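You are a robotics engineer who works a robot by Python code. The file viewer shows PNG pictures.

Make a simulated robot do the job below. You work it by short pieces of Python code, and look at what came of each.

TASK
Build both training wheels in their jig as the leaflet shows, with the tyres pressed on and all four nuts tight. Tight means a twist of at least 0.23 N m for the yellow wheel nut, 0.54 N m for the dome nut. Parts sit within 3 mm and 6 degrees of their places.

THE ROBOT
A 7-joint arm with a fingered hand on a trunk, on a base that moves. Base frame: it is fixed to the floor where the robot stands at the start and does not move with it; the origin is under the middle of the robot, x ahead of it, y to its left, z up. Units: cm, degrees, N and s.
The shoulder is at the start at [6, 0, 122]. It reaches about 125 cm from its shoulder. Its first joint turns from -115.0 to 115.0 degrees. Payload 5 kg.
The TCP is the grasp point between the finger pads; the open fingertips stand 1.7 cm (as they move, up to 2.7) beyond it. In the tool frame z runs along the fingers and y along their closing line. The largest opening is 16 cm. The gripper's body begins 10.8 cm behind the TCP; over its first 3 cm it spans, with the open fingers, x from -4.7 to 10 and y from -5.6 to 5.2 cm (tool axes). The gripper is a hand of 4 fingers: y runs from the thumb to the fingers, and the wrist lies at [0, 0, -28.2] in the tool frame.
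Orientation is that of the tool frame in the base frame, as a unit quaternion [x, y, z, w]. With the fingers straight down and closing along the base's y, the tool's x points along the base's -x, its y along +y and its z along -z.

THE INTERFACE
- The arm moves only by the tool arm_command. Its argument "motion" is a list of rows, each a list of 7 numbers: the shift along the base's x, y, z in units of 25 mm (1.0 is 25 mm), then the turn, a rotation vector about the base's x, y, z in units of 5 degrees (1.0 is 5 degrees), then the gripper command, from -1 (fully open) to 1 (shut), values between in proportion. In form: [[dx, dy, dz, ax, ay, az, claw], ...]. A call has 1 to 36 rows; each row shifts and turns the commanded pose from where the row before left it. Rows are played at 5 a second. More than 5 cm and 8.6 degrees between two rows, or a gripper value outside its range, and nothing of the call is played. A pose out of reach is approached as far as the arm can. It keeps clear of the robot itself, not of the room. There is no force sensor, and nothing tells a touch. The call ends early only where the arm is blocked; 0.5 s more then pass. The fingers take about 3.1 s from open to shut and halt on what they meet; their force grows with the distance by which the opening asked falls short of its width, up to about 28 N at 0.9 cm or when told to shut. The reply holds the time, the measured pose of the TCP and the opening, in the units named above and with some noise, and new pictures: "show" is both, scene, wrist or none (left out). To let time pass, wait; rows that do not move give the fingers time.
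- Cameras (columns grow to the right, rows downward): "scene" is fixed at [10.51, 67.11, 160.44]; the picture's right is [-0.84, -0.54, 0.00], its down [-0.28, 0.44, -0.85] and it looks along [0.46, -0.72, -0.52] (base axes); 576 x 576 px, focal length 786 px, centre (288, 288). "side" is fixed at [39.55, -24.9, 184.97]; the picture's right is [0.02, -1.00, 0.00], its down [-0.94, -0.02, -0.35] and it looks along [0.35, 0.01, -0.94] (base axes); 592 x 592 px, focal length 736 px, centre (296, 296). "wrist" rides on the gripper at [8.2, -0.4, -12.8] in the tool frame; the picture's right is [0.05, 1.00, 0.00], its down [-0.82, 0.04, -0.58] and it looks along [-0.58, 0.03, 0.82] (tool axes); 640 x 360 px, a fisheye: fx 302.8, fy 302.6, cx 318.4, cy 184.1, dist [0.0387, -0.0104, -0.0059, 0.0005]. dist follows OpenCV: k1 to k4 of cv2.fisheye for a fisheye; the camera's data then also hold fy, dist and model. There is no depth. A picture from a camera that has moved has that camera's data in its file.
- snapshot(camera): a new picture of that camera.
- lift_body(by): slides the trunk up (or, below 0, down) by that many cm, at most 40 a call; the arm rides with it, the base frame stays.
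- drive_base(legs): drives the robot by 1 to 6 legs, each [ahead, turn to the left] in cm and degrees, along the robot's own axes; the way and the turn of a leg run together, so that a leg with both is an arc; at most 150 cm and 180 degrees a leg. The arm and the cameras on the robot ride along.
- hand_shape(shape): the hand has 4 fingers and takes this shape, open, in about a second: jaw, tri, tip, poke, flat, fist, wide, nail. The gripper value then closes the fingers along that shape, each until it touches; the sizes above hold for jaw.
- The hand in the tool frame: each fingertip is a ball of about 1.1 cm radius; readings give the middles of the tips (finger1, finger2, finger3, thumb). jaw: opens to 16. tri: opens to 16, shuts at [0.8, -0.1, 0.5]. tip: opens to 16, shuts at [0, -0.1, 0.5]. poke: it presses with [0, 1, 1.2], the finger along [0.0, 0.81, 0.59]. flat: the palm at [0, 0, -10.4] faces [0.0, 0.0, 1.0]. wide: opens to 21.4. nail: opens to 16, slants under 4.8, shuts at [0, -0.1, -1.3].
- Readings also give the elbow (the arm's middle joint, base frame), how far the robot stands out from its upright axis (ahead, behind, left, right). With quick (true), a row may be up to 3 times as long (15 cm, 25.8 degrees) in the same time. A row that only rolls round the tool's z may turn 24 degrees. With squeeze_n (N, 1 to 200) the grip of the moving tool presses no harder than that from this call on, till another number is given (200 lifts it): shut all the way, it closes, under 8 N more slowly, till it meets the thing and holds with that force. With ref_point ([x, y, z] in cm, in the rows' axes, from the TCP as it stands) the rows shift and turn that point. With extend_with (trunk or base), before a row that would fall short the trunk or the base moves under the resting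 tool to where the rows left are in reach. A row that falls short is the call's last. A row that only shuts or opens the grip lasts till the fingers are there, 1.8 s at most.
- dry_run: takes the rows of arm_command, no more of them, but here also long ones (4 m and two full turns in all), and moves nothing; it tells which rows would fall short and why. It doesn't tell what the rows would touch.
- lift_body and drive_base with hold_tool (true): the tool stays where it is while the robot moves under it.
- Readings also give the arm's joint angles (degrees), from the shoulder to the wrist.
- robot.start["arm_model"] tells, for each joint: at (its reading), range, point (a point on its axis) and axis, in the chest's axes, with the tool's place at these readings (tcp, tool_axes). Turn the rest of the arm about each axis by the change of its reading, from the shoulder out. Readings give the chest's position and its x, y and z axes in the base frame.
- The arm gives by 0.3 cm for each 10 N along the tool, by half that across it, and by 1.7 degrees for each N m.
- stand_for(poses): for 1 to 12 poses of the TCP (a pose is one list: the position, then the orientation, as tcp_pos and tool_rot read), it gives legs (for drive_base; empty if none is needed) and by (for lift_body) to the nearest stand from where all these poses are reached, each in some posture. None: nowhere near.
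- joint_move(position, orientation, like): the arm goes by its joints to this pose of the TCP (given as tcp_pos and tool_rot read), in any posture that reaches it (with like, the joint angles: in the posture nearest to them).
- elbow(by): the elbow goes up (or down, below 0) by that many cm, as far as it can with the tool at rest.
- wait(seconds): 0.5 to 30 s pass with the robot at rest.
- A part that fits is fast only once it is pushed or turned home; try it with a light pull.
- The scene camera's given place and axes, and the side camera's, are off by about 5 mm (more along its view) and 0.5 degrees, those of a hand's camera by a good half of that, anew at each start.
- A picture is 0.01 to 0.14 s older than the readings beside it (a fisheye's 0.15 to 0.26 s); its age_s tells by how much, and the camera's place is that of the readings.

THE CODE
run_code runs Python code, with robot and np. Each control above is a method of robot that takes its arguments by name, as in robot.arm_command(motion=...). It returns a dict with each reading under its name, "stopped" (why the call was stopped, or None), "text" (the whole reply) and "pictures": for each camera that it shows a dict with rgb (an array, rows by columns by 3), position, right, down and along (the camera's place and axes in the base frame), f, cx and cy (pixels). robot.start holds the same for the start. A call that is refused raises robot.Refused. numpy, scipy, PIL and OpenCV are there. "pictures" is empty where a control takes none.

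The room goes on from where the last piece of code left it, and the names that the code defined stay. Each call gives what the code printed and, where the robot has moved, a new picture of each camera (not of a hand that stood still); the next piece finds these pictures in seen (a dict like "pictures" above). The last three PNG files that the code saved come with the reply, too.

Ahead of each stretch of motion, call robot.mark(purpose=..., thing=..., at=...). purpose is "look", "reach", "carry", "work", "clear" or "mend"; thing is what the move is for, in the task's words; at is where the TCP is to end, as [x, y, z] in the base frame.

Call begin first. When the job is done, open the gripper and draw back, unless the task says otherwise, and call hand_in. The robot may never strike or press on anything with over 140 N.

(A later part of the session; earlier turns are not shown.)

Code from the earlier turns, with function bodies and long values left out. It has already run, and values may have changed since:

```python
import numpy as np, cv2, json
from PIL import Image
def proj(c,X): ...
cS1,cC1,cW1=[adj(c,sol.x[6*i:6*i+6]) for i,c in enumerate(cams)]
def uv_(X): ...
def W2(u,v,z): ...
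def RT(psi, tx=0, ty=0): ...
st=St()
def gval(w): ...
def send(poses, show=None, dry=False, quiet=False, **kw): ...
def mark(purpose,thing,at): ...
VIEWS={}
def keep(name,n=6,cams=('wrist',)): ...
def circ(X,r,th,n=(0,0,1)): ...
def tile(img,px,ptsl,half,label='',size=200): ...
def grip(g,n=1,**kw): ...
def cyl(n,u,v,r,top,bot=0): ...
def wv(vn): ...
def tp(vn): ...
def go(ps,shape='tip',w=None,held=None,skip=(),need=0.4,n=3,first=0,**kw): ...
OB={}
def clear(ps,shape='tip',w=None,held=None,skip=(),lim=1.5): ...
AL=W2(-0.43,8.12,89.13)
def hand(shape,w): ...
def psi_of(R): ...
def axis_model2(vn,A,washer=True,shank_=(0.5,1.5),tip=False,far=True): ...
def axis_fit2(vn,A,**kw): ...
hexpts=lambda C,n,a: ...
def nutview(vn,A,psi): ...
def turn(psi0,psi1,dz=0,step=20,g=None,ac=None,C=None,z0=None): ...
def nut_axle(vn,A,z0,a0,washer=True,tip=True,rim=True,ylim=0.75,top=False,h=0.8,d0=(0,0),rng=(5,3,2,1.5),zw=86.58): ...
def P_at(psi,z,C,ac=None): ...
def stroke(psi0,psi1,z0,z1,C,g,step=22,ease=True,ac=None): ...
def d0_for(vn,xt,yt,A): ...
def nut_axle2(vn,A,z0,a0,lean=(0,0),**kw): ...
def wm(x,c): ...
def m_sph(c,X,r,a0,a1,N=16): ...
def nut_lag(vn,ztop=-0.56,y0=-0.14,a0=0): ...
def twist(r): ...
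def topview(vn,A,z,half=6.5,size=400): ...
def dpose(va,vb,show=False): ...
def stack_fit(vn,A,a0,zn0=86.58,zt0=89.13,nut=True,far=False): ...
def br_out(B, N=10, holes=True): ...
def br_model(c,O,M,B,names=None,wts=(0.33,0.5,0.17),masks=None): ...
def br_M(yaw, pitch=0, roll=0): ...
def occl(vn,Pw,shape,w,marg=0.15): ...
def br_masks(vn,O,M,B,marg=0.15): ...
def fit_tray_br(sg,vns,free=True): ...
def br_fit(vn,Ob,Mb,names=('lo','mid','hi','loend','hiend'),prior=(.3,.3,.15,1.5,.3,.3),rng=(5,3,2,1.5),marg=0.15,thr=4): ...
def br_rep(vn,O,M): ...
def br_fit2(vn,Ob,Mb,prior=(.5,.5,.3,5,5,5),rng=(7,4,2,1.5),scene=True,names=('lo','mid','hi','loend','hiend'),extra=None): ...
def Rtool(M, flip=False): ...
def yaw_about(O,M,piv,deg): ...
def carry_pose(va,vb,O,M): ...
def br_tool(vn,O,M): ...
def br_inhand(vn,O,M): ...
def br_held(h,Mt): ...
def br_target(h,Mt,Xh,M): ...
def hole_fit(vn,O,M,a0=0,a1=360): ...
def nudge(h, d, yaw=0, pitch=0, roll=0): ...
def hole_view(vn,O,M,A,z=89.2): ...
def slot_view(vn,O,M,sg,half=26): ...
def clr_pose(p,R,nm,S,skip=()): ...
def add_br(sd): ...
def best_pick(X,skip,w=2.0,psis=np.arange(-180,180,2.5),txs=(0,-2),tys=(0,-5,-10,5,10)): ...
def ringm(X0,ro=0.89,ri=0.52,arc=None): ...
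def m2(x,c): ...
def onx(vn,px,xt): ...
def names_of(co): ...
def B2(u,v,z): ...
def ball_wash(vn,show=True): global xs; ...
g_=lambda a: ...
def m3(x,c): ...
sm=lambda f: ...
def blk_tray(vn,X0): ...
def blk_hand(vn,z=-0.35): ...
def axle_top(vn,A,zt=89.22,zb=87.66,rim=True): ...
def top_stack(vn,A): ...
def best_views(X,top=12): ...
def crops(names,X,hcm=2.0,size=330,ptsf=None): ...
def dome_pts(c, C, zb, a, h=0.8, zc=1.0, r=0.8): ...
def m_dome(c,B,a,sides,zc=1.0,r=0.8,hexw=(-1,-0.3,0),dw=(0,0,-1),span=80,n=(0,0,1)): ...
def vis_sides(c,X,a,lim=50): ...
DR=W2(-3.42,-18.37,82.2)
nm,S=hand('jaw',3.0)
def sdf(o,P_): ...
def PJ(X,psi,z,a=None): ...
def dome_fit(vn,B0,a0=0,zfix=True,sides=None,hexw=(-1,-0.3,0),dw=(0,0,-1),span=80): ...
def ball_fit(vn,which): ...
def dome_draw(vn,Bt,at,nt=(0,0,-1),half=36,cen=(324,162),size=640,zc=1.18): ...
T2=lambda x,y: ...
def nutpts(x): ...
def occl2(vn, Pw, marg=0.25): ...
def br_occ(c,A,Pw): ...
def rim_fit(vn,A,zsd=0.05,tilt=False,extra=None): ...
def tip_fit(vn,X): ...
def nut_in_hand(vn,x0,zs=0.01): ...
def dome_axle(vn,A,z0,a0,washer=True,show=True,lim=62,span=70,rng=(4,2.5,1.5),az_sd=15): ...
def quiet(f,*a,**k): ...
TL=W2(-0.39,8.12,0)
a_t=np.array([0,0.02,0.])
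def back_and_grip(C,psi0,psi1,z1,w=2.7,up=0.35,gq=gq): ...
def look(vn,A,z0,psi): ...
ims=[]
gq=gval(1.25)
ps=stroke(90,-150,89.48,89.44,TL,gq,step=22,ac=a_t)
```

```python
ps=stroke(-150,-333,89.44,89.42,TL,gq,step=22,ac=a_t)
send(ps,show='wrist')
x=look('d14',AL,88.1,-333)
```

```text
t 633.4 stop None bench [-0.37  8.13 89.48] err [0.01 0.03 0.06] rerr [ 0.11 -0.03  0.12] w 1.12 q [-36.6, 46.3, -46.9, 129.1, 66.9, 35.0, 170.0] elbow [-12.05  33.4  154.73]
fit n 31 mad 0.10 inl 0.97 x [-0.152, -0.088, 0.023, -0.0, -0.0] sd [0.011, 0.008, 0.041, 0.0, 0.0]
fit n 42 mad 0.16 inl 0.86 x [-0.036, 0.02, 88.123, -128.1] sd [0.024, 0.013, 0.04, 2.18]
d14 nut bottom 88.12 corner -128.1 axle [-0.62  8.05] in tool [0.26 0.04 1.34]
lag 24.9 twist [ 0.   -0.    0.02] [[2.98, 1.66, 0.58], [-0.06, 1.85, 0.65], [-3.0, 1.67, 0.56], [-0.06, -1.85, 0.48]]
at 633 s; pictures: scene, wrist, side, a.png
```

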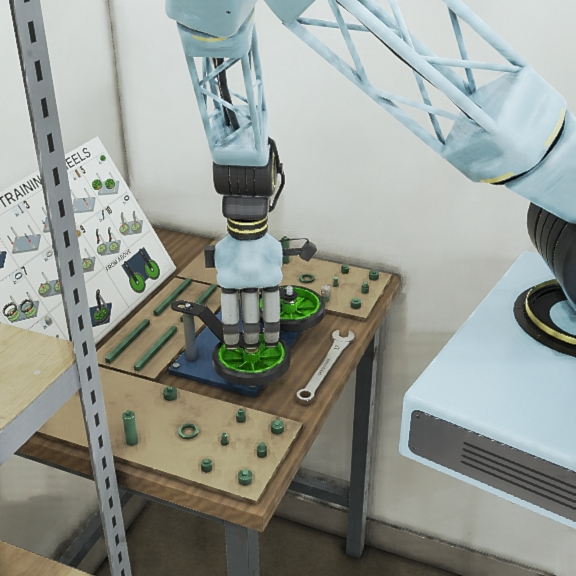

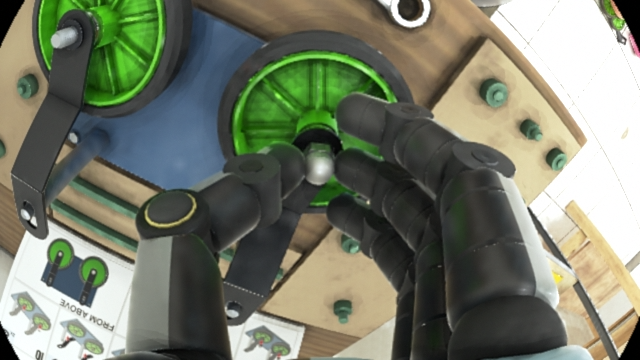

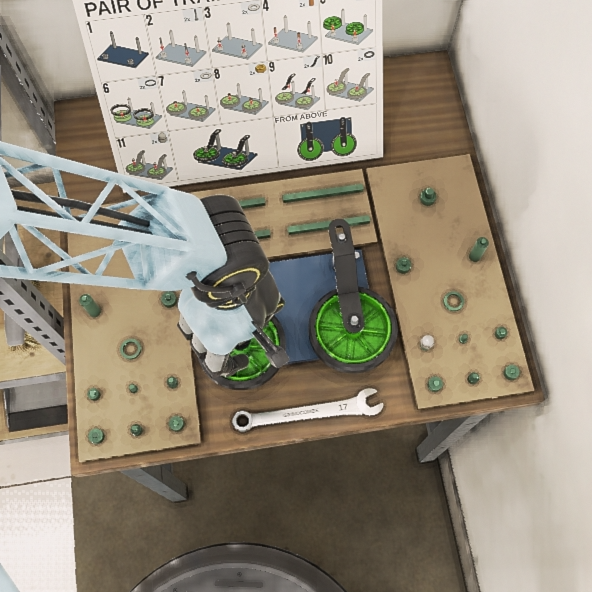

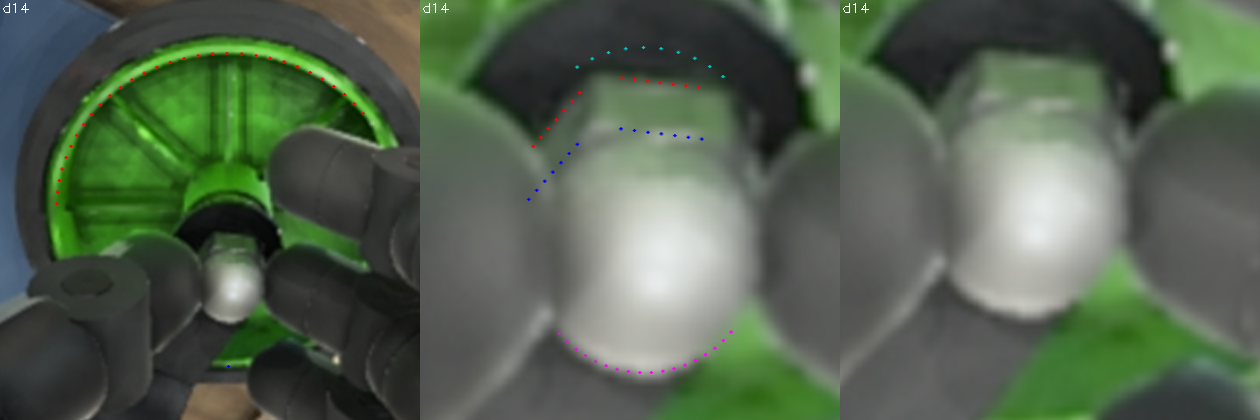

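```python
gq=gval(1.2)
ps=back_and_grip(TL,-333,111,89.44,gq=gq)
send(ps,show='wrist'); keep('d15a',3); print(st.last['fingertips'])
ps=stroke(111,-110,89.44,89.42,TL,gq,step=22,ac=a_t)
send(ps,show='wrist')
x=look('d15',AL,88.02,-110)
Image.fromarray(tile(g_(wv('d15a')[1]),(322,168),[],34,'d15a',420)).save('b.png')
```

```text
t 640.9 stop None bench [-0.37  8.17 89.38] err [-0.01  0.04 -0.06] rerr [-0.14  0.12  0.02] w 1.39 q [41.5, 45.6, 45.6, 129.1, -66.0, 34.2, -155.9] elbow [-22.26  -8.47 154.68]
[[3.08, 1.25, 0.36], [-0.01, 1.9, 0.72], [-2.97, 1.21, 0.33], [0.0, -1.7, 0.3]]
t 643.8 stop None bench [-0.52  8.06 89.37] err [-0.1  -0.09 -0.05] rerr [-0.01 -0.18 -0.1 ] w 1.18 q [2.3, 34.6, -0.7, 129.2, 1.6, 15.9, 5.0] elbow [-16.91  12.42 160.75]
fit n 37 mad 0.07 inl 1.00 x [0.042, 0.032, -0.075, -0.0, -0.0] sd [0.009, 0.008, 0.027, 0.0, 0.0]
fit n 37 mad 0.16 inl 0.92 x [-0.035, 0.061, 88.15, 91.028] sd [0.014, 0.026, 0.045, 2.125]
d15 nut bottom 88.15 corner 91.0 axle [-0.42  8.21] in tool [0.16 0.03 1.3 ]
lag 21.0 twist [ 0.04 -0.41 -0.16] [[2.98, 1.56, 0.6], [-0.01, 1.71, 0.72], [-3.03, 1.57, 0.59], [0.06, -1.85, 0.42]]
at 644 s; pictures: scene, wrist, side, a.png, b.png
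```

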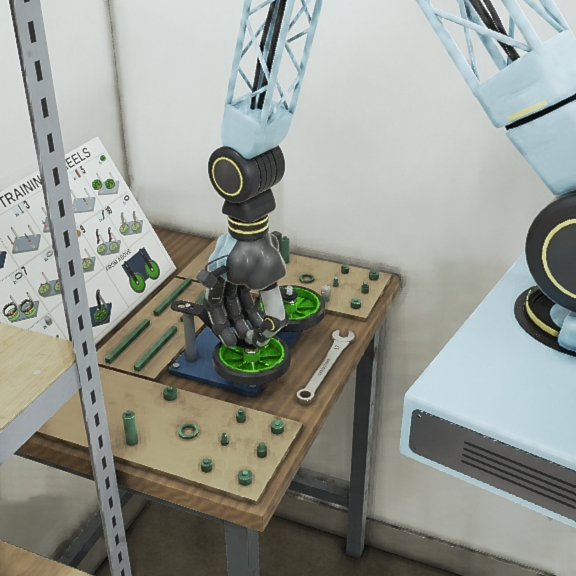

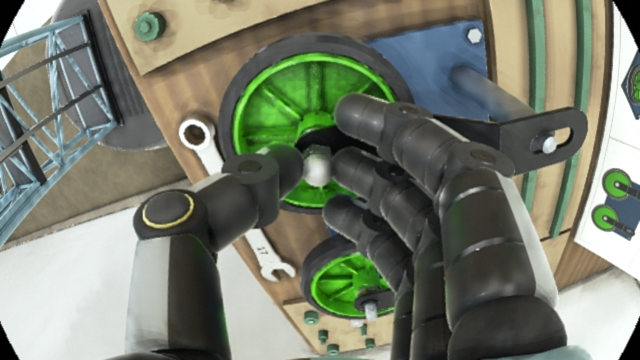

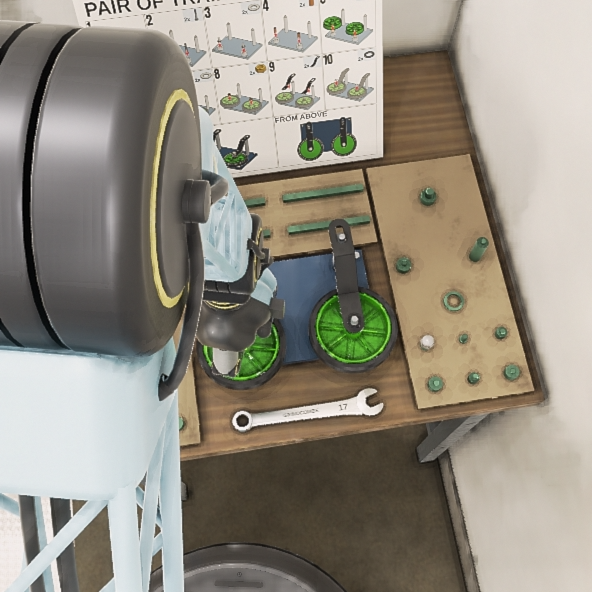

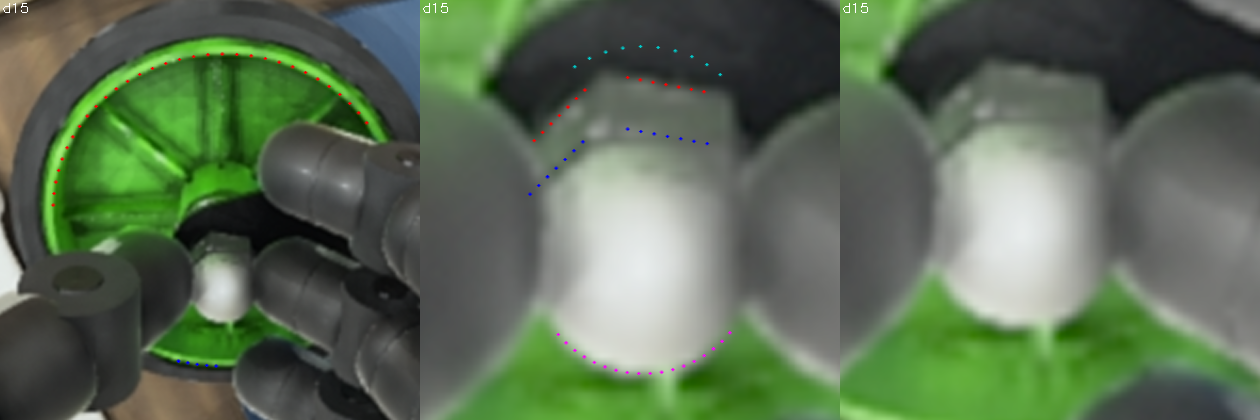

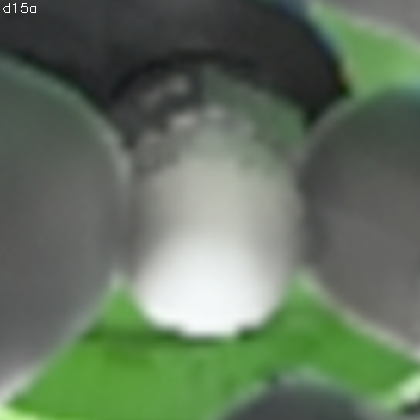

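```python
ps=stroke(-110,-150,89.42,89.42,TL,gq,step=20,ac=a_t)
send(ps,show='wrist')
x=look('d16',AL,88.05,-150+15)
```

```text
t 644.8 stop None bench [-0.51  8.16 89.3 ] err [-0.12  0.01 -0.12] rerr [ 0.03 -0.17 -0.05] w 1.16 q [-4.7, 34.9, -8.8, 129.3, 17.8, 16.7, 29.7] elbow [-15.9   15.8  160.43]
fit n 29 mad 0.08 inl 0.93 x [0.205, 0.063, -0.144, -0.0, -0.0] sd [0.019, 0.009, 0.035, 0.0, 0.0]
fit n 52 mad 0.31 inl 0.83 x [-0.067, 0.044, 88.057, 35.426] sd [0.012, 0.014, 0.025, 3.001]
d16 nut bottom 88.06 corner 35.4 axle [-0.29  8.23] in tool [0.22 0.05 1.39]
lag -9.6 twist [-0.07 -0.15 -0.08] [[2.98, 1.56, 0.6], [-0.01, 1.71, 0.72], [-3.03, 1.57, 0.59], [0.06, -1.85, 0.42]]
at 645 s; pictures: scene, wrist, side, a.png
```

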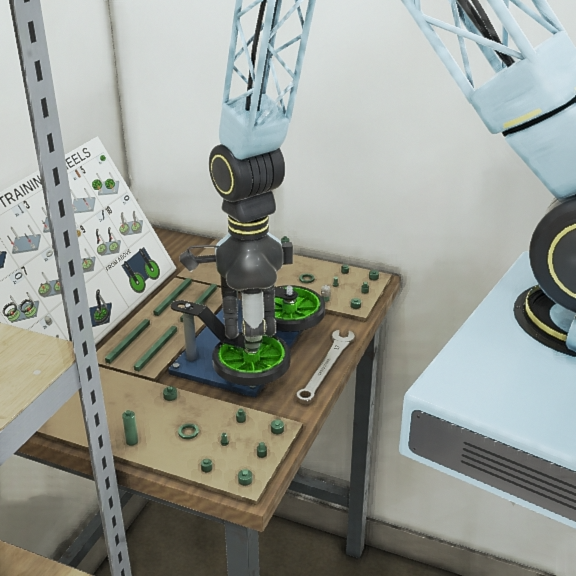

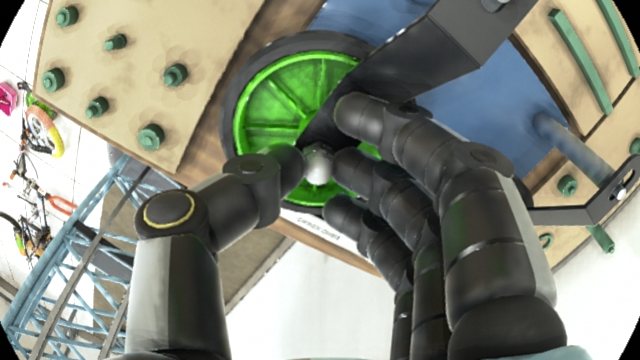

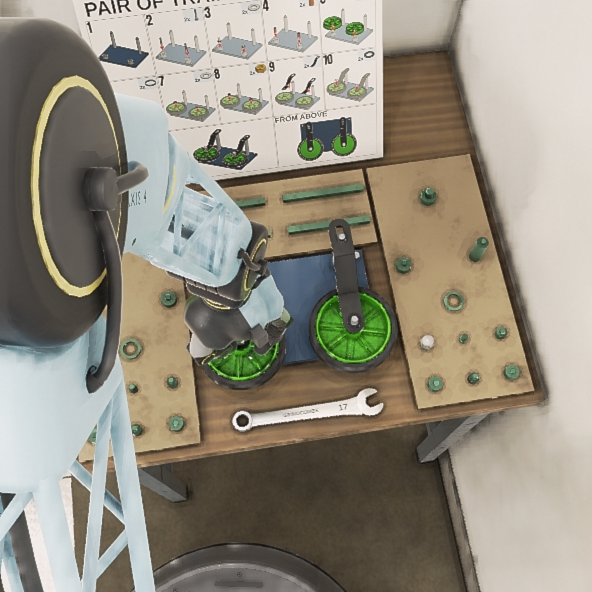

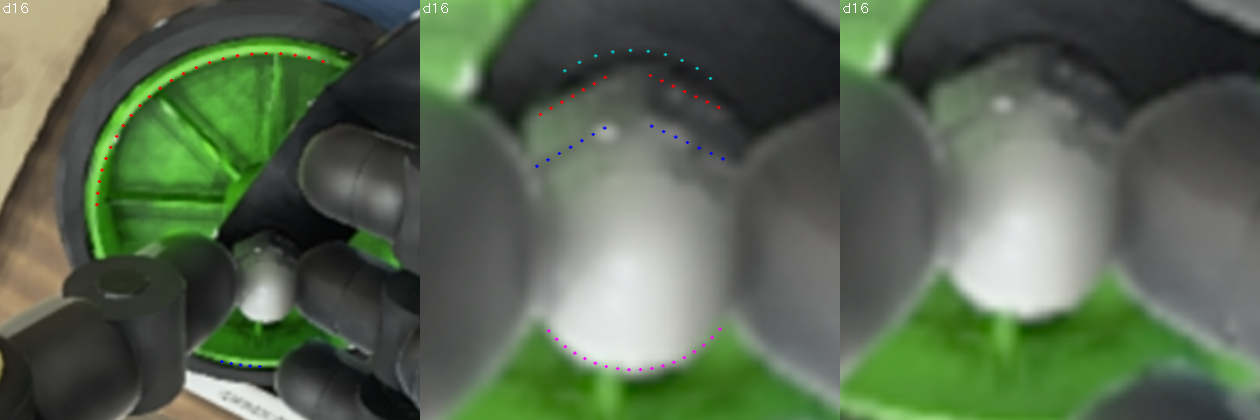

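```python
gq=gval(0.75)
p1,R1=PJ(TL,-150,89.38,a_t)
send([(p1,R1,gq)]*2,show='wrist'); keep('d17a',4); print(st.last['fingertips'])
ps=stroke(-150,-190,89.38,89.38,TL,gq,step=14,ac=a_t)
send(ps,show='wrist')
x=look('d17',AL,88.05,-190+10)
```

```text
t 645.9 stop None bench [-0.64  8.14 89.47] err [-0.24 -0.04  0.09] rerr [-0.08 -0.16  0.28] w 0.85 q [-4.8, 34.9, -8.8, 129.4, 17.7, 16.6, 29.6] elbow [-15.9   15.8  160.43]
[[3.0, 1.11, 0.48], [-0.01, 1.64, 0.6], [-2.94, 0.94, 0.46], [-0.05, -1.29, 0.25]]
t 647.2 stop None bench [-0.58  8.15 89.6 ] err [-0.19 -0.02  0.22] rerr [-0.07 -0.13  0.15] w 0.92 q [-12.4, 35.8, -17.6, 129.3, 33.0, 18.8, 55.7] elbow [-15.23  19.5  159.82]
fit n 23 mad 0.09 inl 0.87 x [0.088, -0.148, 0.015, 0.0, 0.0] sd [0.01, 0.01, 0.039, 0.0, 0.0]
fit n 49 mad 0.18 inl 0.90 x [-0.075, -0.031, 87.957, -5.871] sd [0.013, 0.011, 0.024, 1.744]
d17 nut bottom 87.96 corner -5.9 axle [-0.42  7.94] in tool [0.19 0.18 1.63]
lag -5.9 twist [-0.23 -0.23  0.19] [[3.04, 1.31, 0.51], [-0.03, 1.61, 0.75], [-2.99, 1.13, 0.48], [0.0, -1.51, 0.31]]
at 647 s; pictures: scene, wrist, side, a.png
```

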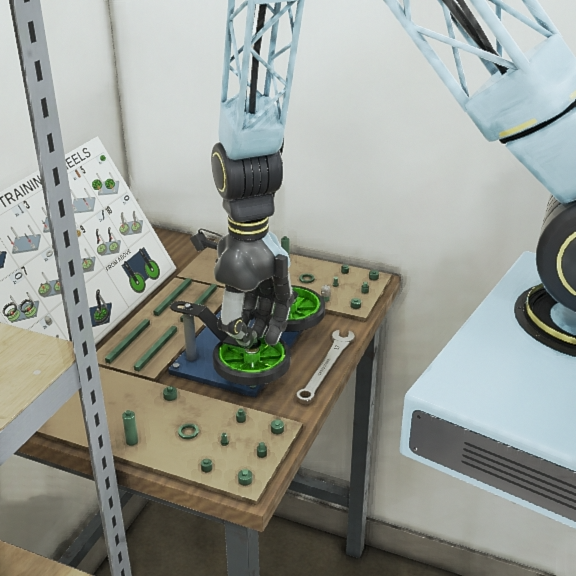

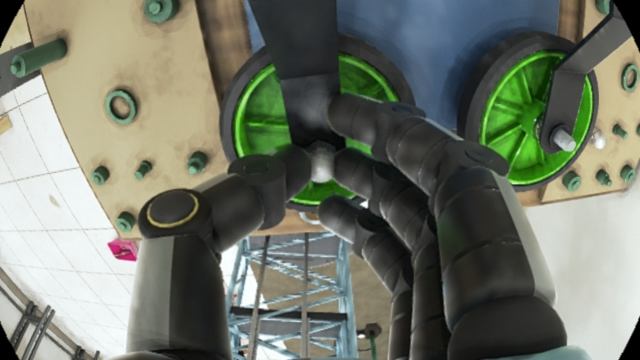

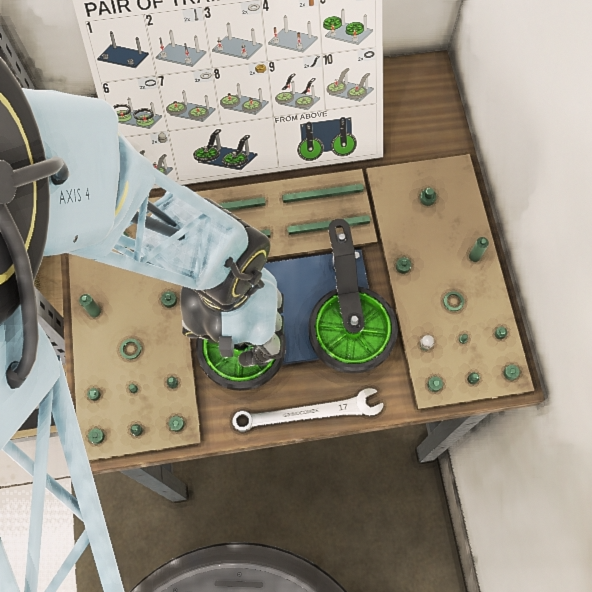

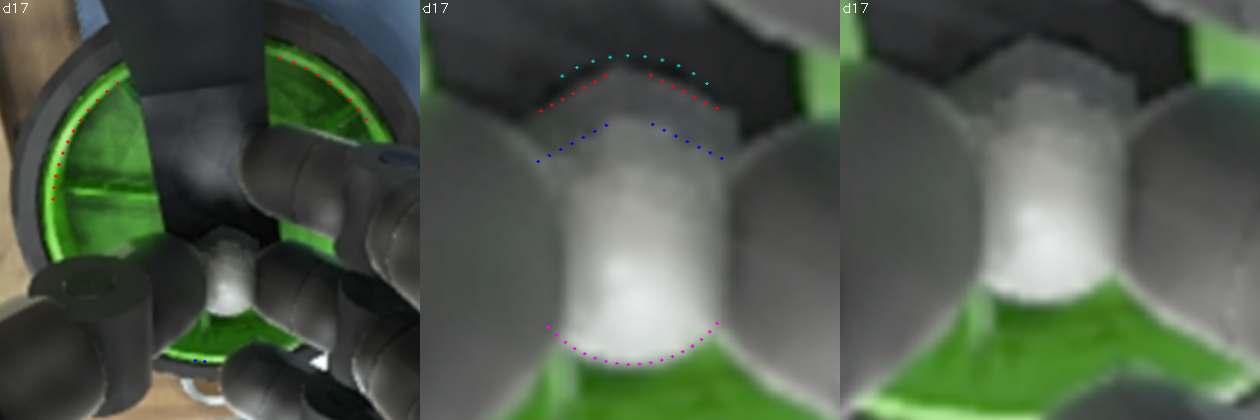

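```python
gq=gval(0.85)
ps=stroke(-190,-265,89.38,89.34,TL,gq,step=19,ac=a_t)
send(ps,show='wrist')
x=look('d18',AL,87.95,-265)
```

```text
t 648.7 stop None bench [-0.36  8.28 89.31] err [-0.01  0.16 -0.03] rerr [ 0.16 -0.19 -0.07] w 0.81 q [-26.8, 40.4, -34.6, 129.2, 55.6, 26.5, 110.9] elbow [-13.58  27.19 157.54]
fit n 29 mad 0.06 inl 0.97 x [-0.014, -0.221, 0.027, 0.0, -0.0] sd [0.01, 0.009, 0.033, 0.0, 0.0]
fit n 51 mad 0.31 inl 0.82 x [-0.025, -0.05, 88.075, -93.645] sd [0.012, 0.012, 0.023, 3.182]
d18 nut bottom 88.07 corner -93.6 axle [-0.47  7.85] in tool [0.3  0.01 1.35]
lag -8.6 twist [ 0.02 -0.16 -0.16] [[3.0, 1.42, 0.66], [-0.02, 1.51, 0.7], [-2.97, 1.37, 0.62], [0.01, -1.71, 0.42]]
at 649 s; pictures: scene, wrist, side, a.png
```

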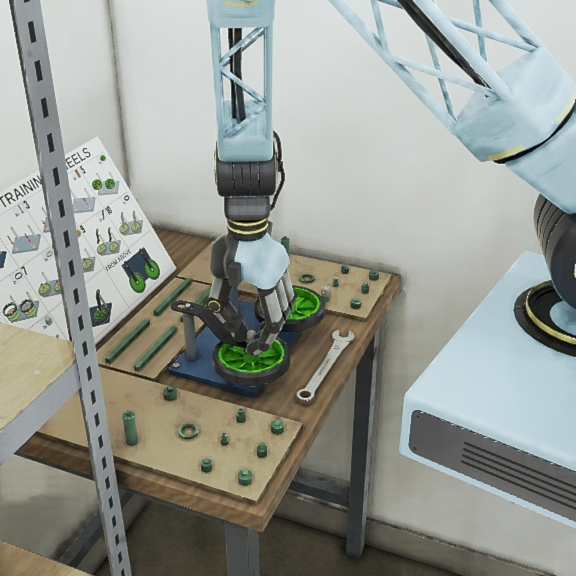

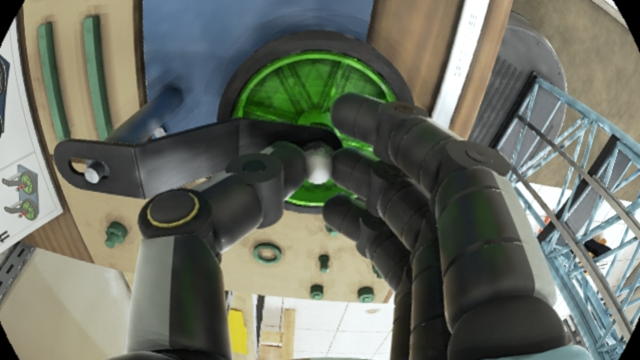

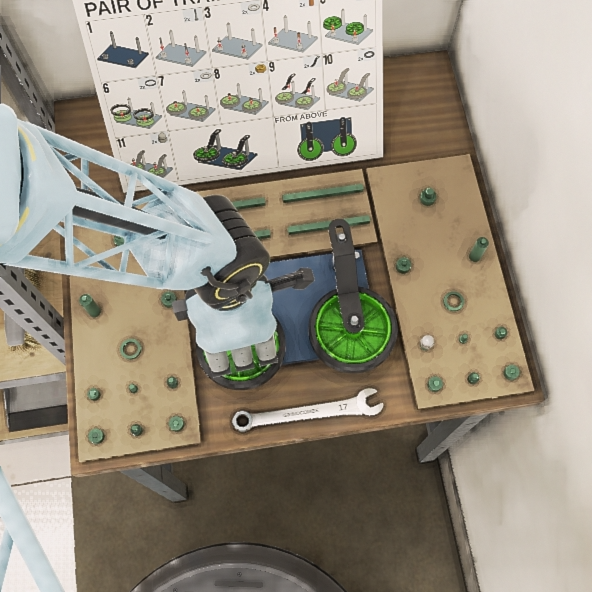

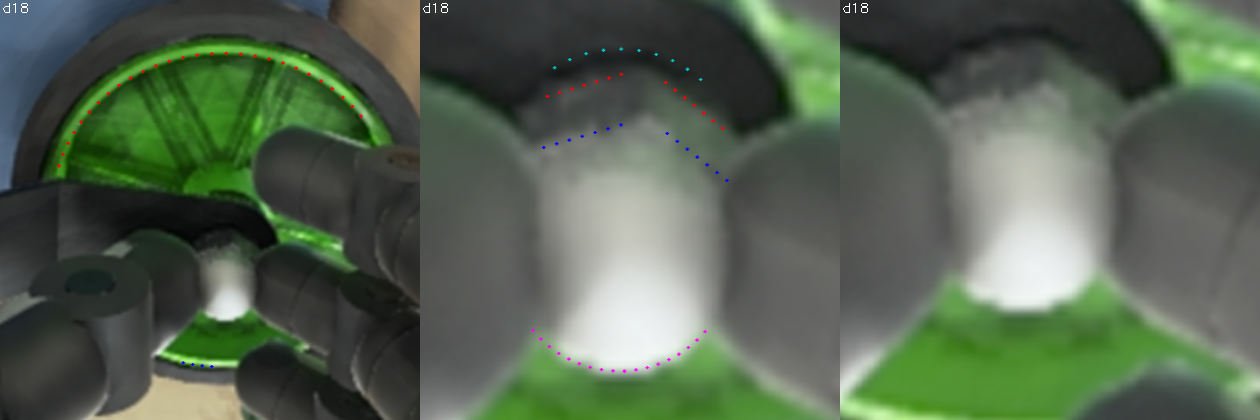

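```python
def balls_ov(vn,half=50,size=430):
    c,im=wv(vn); p,R=tp(vn); ft=np.array(VIEWS[vn]['r']['fingertips'])
    pts=[proj(c,m_sph(c,p+R.apply(ft[i]+d_),r_,0,360,36)[0]) for i,r_,d_ in ((1,1.02,[0.16,0.07,0]),(3,1.23,[0.12,-0.05,0]),(0,1.02,[0.16,0.07,0]))]
    return tile((255*(im/255.)**0.5).astype(np.uint8),(322,160),pts,half,vn,size)
Image.fromarray(np.vstack([np.hstack([balls_ov(v) for v in ('d3','d9','d12')]),np.hstack([balls_ov(v) for v in ('d16','d17','d18')])])).save('a.png')
ts=[]
for vn in ('d7','d12','d15','d16','d17','d18'):
    ts.append(tile(g_(VIEWS[vn]['scene']['rgb']),(250,343),[],22,vn,430))
Image.fromarray(np.vstack([np.hstack(ts[:3]),np.hstack(ts[3:])])).save('b.png')
```

```text
at 649 s; pictures: a.png, b.png
```

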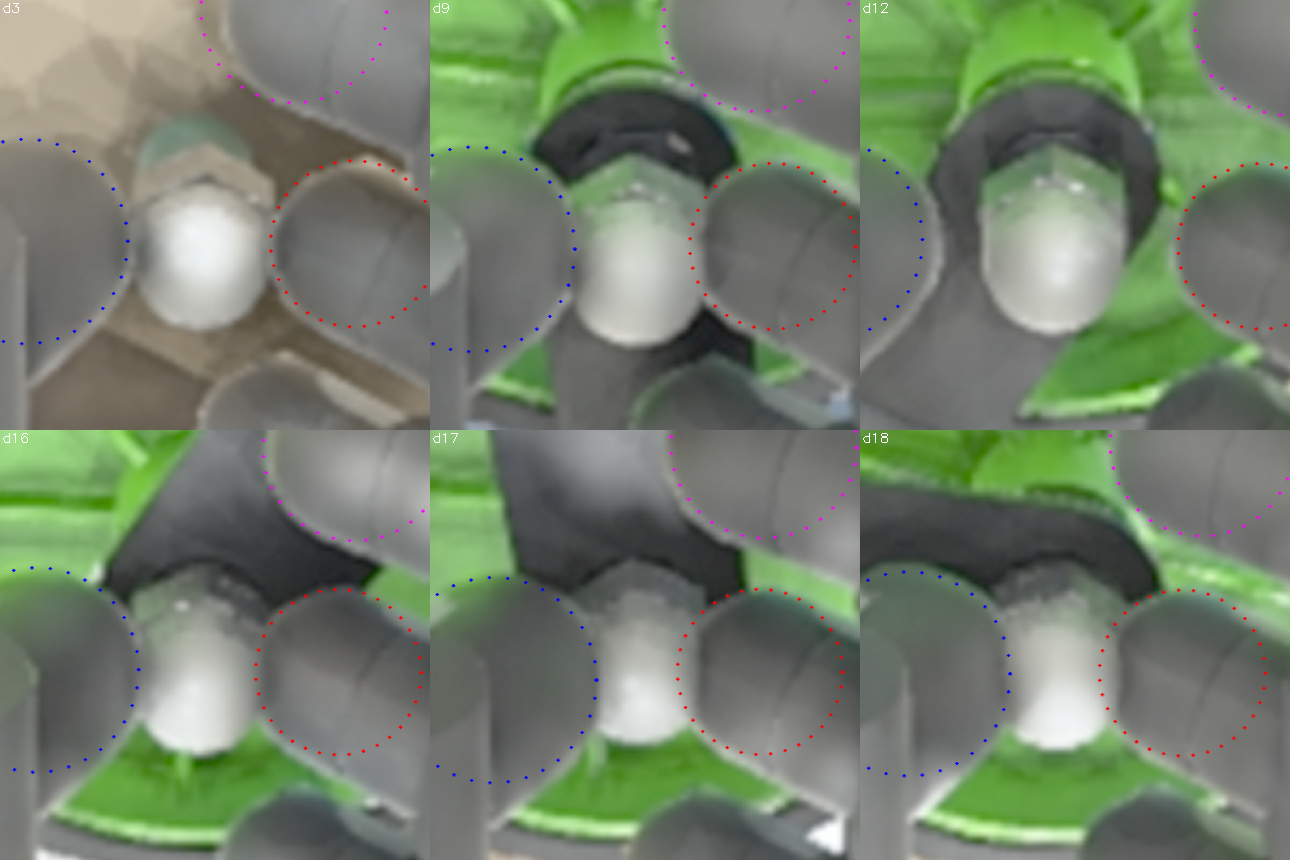

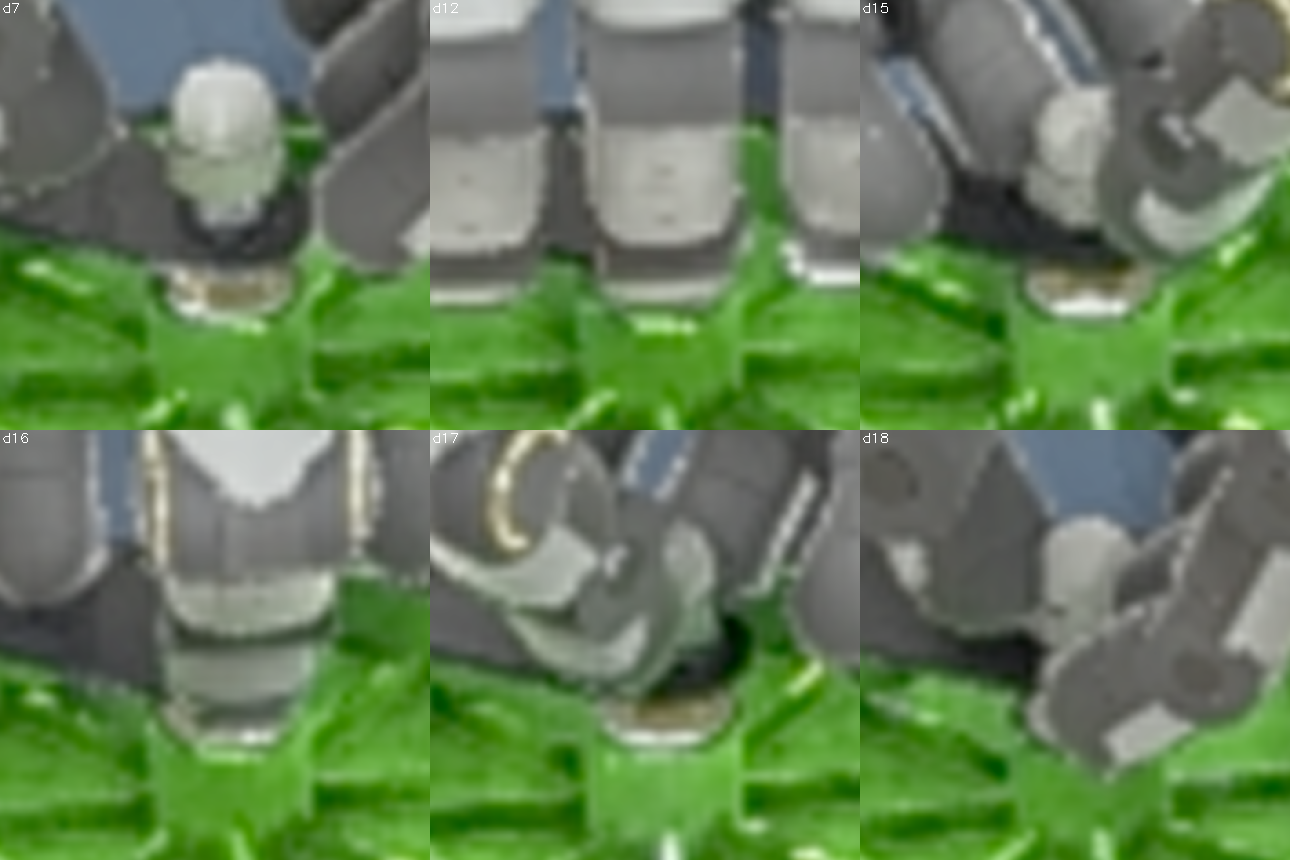

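```python
for vn,d in VIEWS.items():
    q=uv_(d['cmd']) if 'cmd' in d else None
    if q is not None and q[1]<-5 and q[2]<95 and vn in ('a6','a8','a9','a10','a11','a12','a18','a21','a25','k4','k11','k12','bR1','bR5','bR10','r7','u5','w11','v12','t9','s7','b6'): print(vn,q,'psi %.0f'%psi_of(d['R']),d['r']['joint angles'],'elbow',uv_(d['r']['elbow']),d['r']["joints allow a turn about the tool's z of"])
nm,S=hand('jaw',2.8)
for psi in (-240,-120,60):
    for off in (1.0,1.15):
        p,R=PJ(DR,psi,82.2+off,a_t); print(psi,off,clr_pose(p,R,nm,S,skip=('domeR',)))
for k in ('spegpinR','spegR','pegAR','pegApinR','cupR'): print(k,OB[k])
```

```text
b6 [-0.64 -8.01 87.5 ] psi 15 [42.0, 43.5, 26.0, 119.6, -37.9, 26.2, -102.7] elbow [-23.8   -8.68 155.37] [360.0, -90.0]
r7 [-0.56 -7.86 83.21] psi 50 [42.4, 48.7, 27.3, 119.7, -54.9, 24.8, -122.2] elbow [-22.05 -11.03 152.22] [360.0, -60.0]
s7 [-0.67 -7.77 84.18] psi 48 [47.0, 50.4, 32.1, 117.1, -47.6, 30.7, -128.3] elbow [-24.04 -13.5  151.06] [360.0, -60.0]
w11 [-0.36 -7.74 85.35] psi -45 [29.3, 42.8, 11.6, 119.8, -23.0, 19.6, -54.5] elbow [-18.85  -3.57 155.74] [310.0, -160.0]
u5 [-0.35 -7.7  84.53] psi -47 [29.1, 43.0, 11.5, 119.9, -23.8, 19.1, -51.6] elbow [-18.73  -3.48 155.81] [310.0, -160.0]
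v12 [-0.51 -7.55 86.75] psi -47 [29.7, 41.5, 12.3, 120.4, -22.7, 20.3, -52.8] elbow [-20.14  -3.25 156.54] [300.0, -160.0]
a6 [-0.21 -7.9  89.58] psi -178 [-0.8, 38.6, -22.1, 124.4, 39.4, 17.0, 23.5] elbow [-14.4   11.71 158.36] [180.0, -290.0]
Traceback (most recent call last):
  File "code330", line 3, in <module>
    if q is not None and q[1]<-5 and q[2]<95 and vn in ('a6','a8','a9','a10','a11','a12','a18','a21','a25','k4','k11','k12','bR1','bR5','bR10','r7','u5','w11','v12','t9','s7','b6'): print(vn,q,'psi %.0f'%psi_of(d['R']),d['r']['joint angles'],'elbow',uv_(d['r']['elbow']),d['r']["joints allow a turn about the tool's z of"])
                                                                                                                                                                                                                                                                               ~~~~~~^^^^^^^^^^^^^^^^^^^^^^^^^^^^^^^^^^^^^^^^^^^^^
KeyError: "joints allow a turn about the tool's z of"
at 649 s; pictures: none, as the robot has not moved
```

```python
for vn in ('a8','a9','a10','a11','a18','k4','k11','k12','bR1','bR5','bR10','t9','d4','d8','d9','d13a'):
    d=VIEWS[vn]; print(vn,uv_(d['cmd']),'psi %.0f'%psi_of(d['R']),d['r']['joint angles'],'elbow',uv_(d['r']['elbow']),d['r'].get("joints allow a turn about the tool's z of"))
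nm,S=hand('jaw',2.8)
for psi in (-240,-120,60):
    for off in (1.0,1.15):
        p,R=PJ(DR,psi,82.2+off,a_t); print(psi,off,clr_pose(p,R,nm,S,skip=('domeR',)))
for k in ('spegpinR','spegR','pegAR','pegApinR','cupR'): print(k,OB[k])
print(robot.start['arm_model'])
```

```text
a8 [-0.32 -7.93 88.5 ] psi -178 [0.6, 41.3, -22.8, 120.5, 37.7, 25.0, 24.4] elbow [-12.66  10.95 156.96] None
a9 [-0.61 -7.89 88.02] psi 22 [-22.5, 55.5, -52.7, 120.7, 70.6, 44.1, 159.4] elbow [ -5.56  25.01 148.18] [10.0, -360.0]
a10 [-0.59 -7.96 87.93] psi 50 [-19.7, 52.9, -48.8, 120.6, 67.4, 40.6, 133.1] elbow [ -6.15  22.96 149.85] [40.0, -360.0]
a11 [-0.34 -7.8  87.9 ] psi -126 [9.5, 40.1, -11.8, 120.5, 21.6, 21.0, -13.3] elbow [-14.81   6.8  157.68] [230.0, -240.0]
a18 [-0.59 -7.83 86.86] psi 66 [-17.8, 52.5, -46.0, 120.5, 66.9, 38.5, 117.4] elbow [ -6.49  21.99 150.05] [60.0, -360.0]
k4 [  0.25 -24.2   83.39] psi -70 [40.1, 47.6, 8.7, 111.7, -15.8, 10.7, -50.2] elbow [-22.08 -10.91 153.02] [300.0, -170.0]
k11 [ -6.09 -26.59  80.66] psi -90 [42.4, 50.4, 5.9, 109.3, -9.7, 18.2, -40.4] elbow [-22.87 -13.08 150.56] [280.0, -180.0]
k12 [-0.42 -8.15 89.48] psi -150 [10.4, 37.9, -10.1, 121.2, 13.6, 20.7, 18.0] elbow [-16.7   6.5 158.7] [200.0, -260.0]
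bR1 [  9.5  -21.63  83.69] psi -91 [27.8, 52.1, 4.4, 97.3, -10.3, 27.7, -26.0] elbow [-14.98  -6.29 148.98] [250.0, -190.0]
bR5 [ 3.25 -7.49 89.27] psi -1 [38.3, 42.6, 25.8, 116.6, -38.3, 28.3, -84.3] elbow [-22.13  -6.77 156.02] [350.0, -110.0]
bR10 [ 3.29 -7.39 87.24] psi -1 [36.7, 44.3, 23.9, 116.4, -39.4, 26.4, -82.6] elbow [-20.98  -6.85 155.05] [350.0, -110.0]
t9 [-0.22  8.32 85.22] psi -45 [10.8, 40.4, 8.9, 128.0, -24.1, 13.2, -36.3] elbow [-14.73   7.39 157.43] [300.0, -180.0]
d4 [-0.39  8.25 91.5 ] psi -240 [44.7, 45.0, 50.0, 129.4, -64.8, 36.8, -166.0] elbow [-24.16  -9.04 155.31] [360.0, -10.0]
d8 [-0.37  8.13 89.62] psi -250 [41.8, 45.4, 45.9, 129.1, -65.8, 34.2, -155.5] elbow [-22.5   -8.49 154.87] [360.0, -20.0]
d9 [-0.39  8.1  89.57] psi -10 [21.4, 36.6, 21.0, 129.0, -37.4, 20.3, -59.2] elbow [-19.06   3.31 159.72] [330.0, -140.0]
d13a [-0.37  8.12 89.48] psi -270 [38.7, 43.6, 41.9, 129.1, -62.9, 31.3, -137.5] elbow [-21.47  -6.45 155.97] [360.0, -40.0]
-240 1.0 (0.39, 'f13', 'spegpinR')
-240 1.15 (0.4, 'f13', 'spegpinR')
-120 1.0 (0.42, 'f13', 'spegpinR')
-120 1.15 (0.42, 'f13', 'spegpinR')
60 1.0 (0.19, 'f13', 'asmR')
60 1.15 (0.19, 'f13', 'asmR')
spegpinR ('c', array([ -3.46, -23.98,  82.75]), 0.38, 0.0)
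spegR ('c', array([ -3.46, -23.98,  81.55]), 0.56, 0.0)
pegAR ('c', array([ -9.5 , -18.38,  82.3 ]), 1.05, 0.0)
pegApinR ('c', array([ -9.5 , -18.38,  82.7 ]), 0.4, 0.0)
cupR ('c', array([  2.53, -24.  ,  81.42]), 1.54, np.float64(0.0))
{'at': [72.9, 26.8, 29.25, 111.3, -17.7, 46.28, -123.89], 'range': [[-112.0, 112.0], [-18.0, 155.0], [-147.0, 147.0], [2.0, 147.0], [-164.0, 164.0], [-115.0, 115.0], [-172.0, 172.0]], 'point': [[6.0, 0.01, -9.99], [6.0, 0.02, 0.01], [7.98, -6.44, 13.38], [15.62, -24.09, 42.87], [26.1, -32.71, 35.66], [44.91, -45.34, 14.01], [44.91, -45.34, 7.01]], 'axis': [[0.0, -0.0001, -1.0], [0.9558, 0.294, 0.0], [0.1325, -0.4309, 0.8926], [0.7057, 0.6734, 0.2203], [0.6003, -0.4031, -0.6907], [0.5579, 0.8299, 0.0005], [0.0007, 0.0001, -1.0]], 'slides': [False, False, False, False, False, False, False], 'tcp': [44.92, -45.34, -14.16], 'tool_axes': [[-1.0, 0.0005, -0.0007], [0.0005, 1.0, 0.0001], [0.0007, 0.0001, -1.0]]}
at 649 s; pictures: none, as the robot has not moved
```

```python
mark('clear','left dome nut',st.p+[0,0,2.2])
gw=gval(2.8)
grip(gw,1)
keep('d19',6,('wrist','scene'))
x=look('d19',AL,88.0,-265-10)
ph,Rh=PJ(DR,-120,85.6,a_t)
mark('reach','right dome nut',PJ(DR,-120,83.2,a_t)[0])
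p0=st.p.copy(); N=15; ps=[(p0+[0,0,0.7],st.R,gw),(p0+[0,0,1.8],st.R,gw)]
for i in range(1,N+1):
    f=sm(i/(N-2)); z=np.interp(i,[0,1,2,8,9,10,11,12,13,14,15],[91.1,92,92.4,92.4,92.2,91.5,90.3,88.7,87.2,86.1,85.6])
    X=p0+(ph-p0)*f; X[2]=z; ps.append((X,RT(-265+145*sm(i/(N-1))),gw))
cyl('domeLa',-0.39,8.12,0.98,90.0)
go(ps,'jaw',2.8,skip=('domeLa','axleL','BLoL'),need=0.35,n=2,quick=True)
keep('e1',6,('wrist','side','scene')); B,a,t=dome_fit('e1',DR)
Image.fromarray(t).save('b.png')
```

```text
t 649.9 stop None bench [-0.41  8.11 89.36] err [-0.04 -0.02  0.02] rerr [-0.   -0.09  0.26] w 2.97 q [-26.6, 40.4, -34.5, 129.1, 55.6, 26.4, 110.6] elbow [-13.79  27.12 157.52]
fit n 37 mad 0.12 inl 0.92 x [0.058, -0.142, -0.031, 0.0, 0.0] sd [0.011, 0.009, 0.026, 0.0, 0.0]
fit n 52 mad 0.18 inl 0.88 x [-0.025, -0.034, 88.09, -93.412] sd [0.01, 0.012, 0.022, 3.123]
d19 nut bottom 88.09 corner -93.4 axle [-0.4   7.94] in tool [ 0.17 -0.    1.3 ]
lag 1.6 twist [0.   0.   0.25] [[2.96, 2.42, 0.74], [0.05, 2.51, 0.65], [-2.98, 2.4, 0.64], [0.01, -2.93, 0.46]]
17 rows [((0.63, 'f2', 16), 'domeR'), ((0.9, 'f2', 0), 'nutL'), ((1.0, 'thumb', 0), 'BSL'), ((1.45, 'f13', 8), 'axleR')]
t 653.8 stop None bench [ -3.52 -18.5   85.67] err [-0.06 -0.15  0.07] rerr [0.08 0.18 0.08] w 2.83 q [27.4, 44.0, -3.0, 114.4, 5.6, 22.0, -15.5] elbow [-18.31  -3.61 155.05]
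fit n 28 mad 0.12 inl 1.00 x [0.029, 0.015, 0.001, -1.113] sd [0.01, 0.01, 0.013, 2.463]
bench [ -3.39 -18.35  82.2 ] a -1.1 tool [0.19 0.05 3.47]
at 654 s; pictures: scene, wrist, side, a.png, b.png
```

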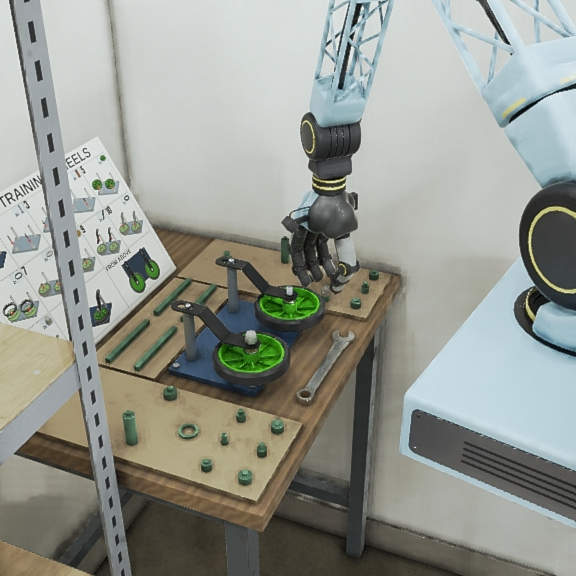

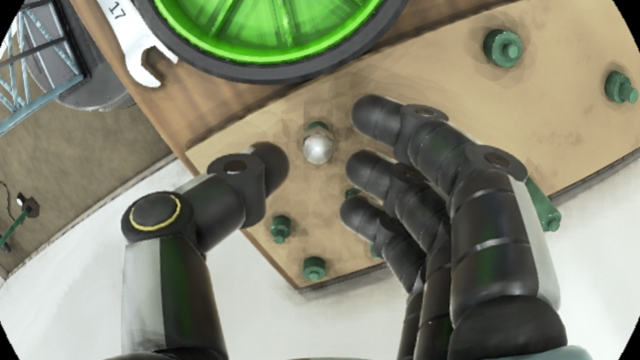

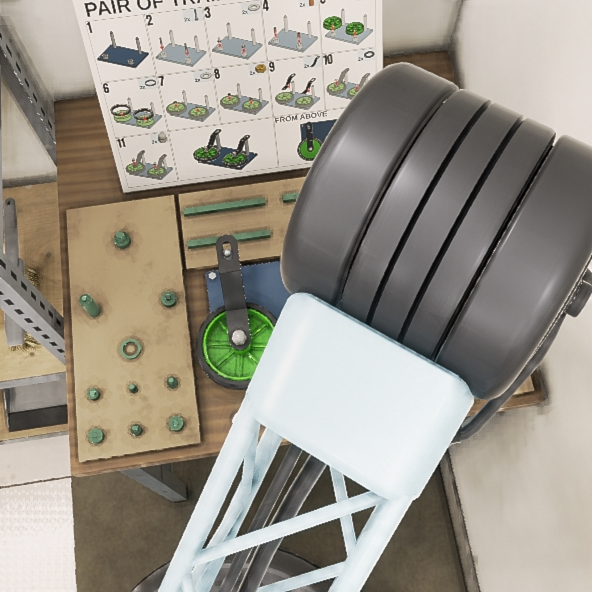

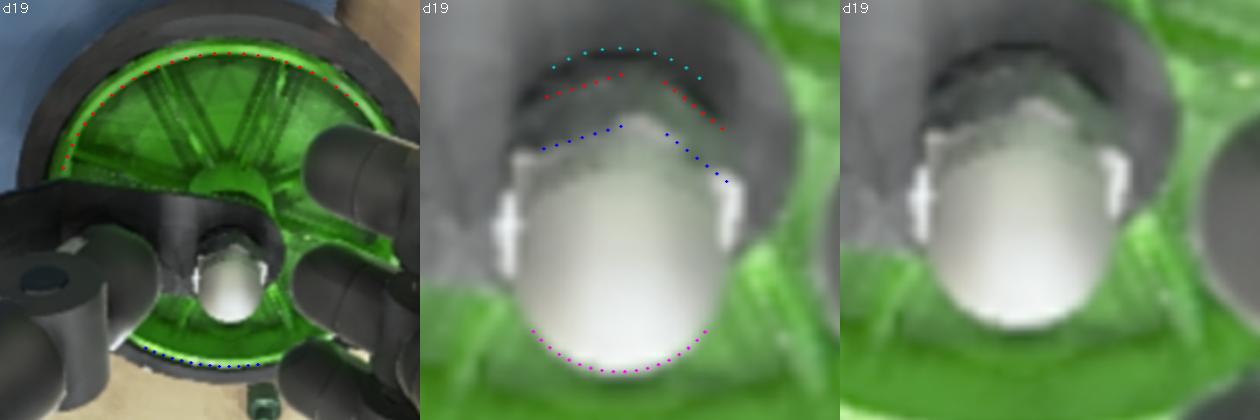

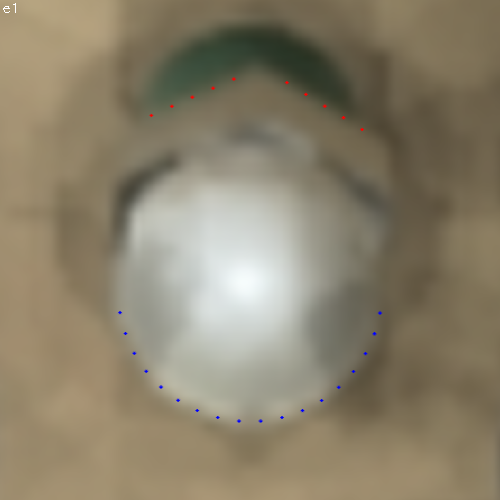

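```python
p,R=tp('e1'); e=(B-p)-R.apply([0.14,0.05,1.03]); print(e, st.p+e)
ps=[(st.p+e*[1,1,f],st.R,st.g) for f in (0.25,0.6,0.88,1.0)]
go(ps,'jaw',2.8,skip=('domeR',),need=0.2,n=2)
keep('e2',6); B2_,a,t=dome_fit('e2',DR)
sc=VIEWS['e1']['scene']['rgb']; A_=TL*[1,1,0]; th=np.linspace(0,6.28,24)
t2=tile(g_(sc),(250,341),[proj(cC1,m_sph(cC1,A_+[0,0,88.05+1.18],0.815,0,360,24)[0]),proj(cC1,circ(A_+[0,0,88.05],0.9,th)),proj(cC1,circ(A_+[0,0,87.66],1.5,th))],18,'scene',500)
Image.fromarray(np.hstack([t,t2,tile(g_(sc),(250,341),[],18,'scene',500)])).save('a.png')
```

```text
[ 0.01  0.05 -2.44] [ 71.12 -42.94  83.16]
4 rows [((0.46, 'f13', 3), 'spegpinR'), ((0.63, 'f13', 3), 'spegR'), ((0.68, 'f13', 3), 'trayR'), ((1.31, 'f13', 3), 'table')]
t 655.2 stop None bench [ -3.55 -18.34  83.13] err [-0.12 -0.05 -0.04] rerr [0.15 0.15 0.05] w 2.83 q [27.6, 46.5, -2.7, 114.0, 5.8, 19.8, -15.6] elbow [-17.41  -4.51 153.37]
fit n 27 mad 0.15 inl 0.93 x [0.129, 0.076, -0.002, -0.622] sd [0.01, 0.012, 0.014, 2.483]
bench [ -3.29 -18.29  82.2 ] a -0.6 tool [0.16 0.2  0.93]
at 655 s; pictures: scene, wrist, side, a.png
```

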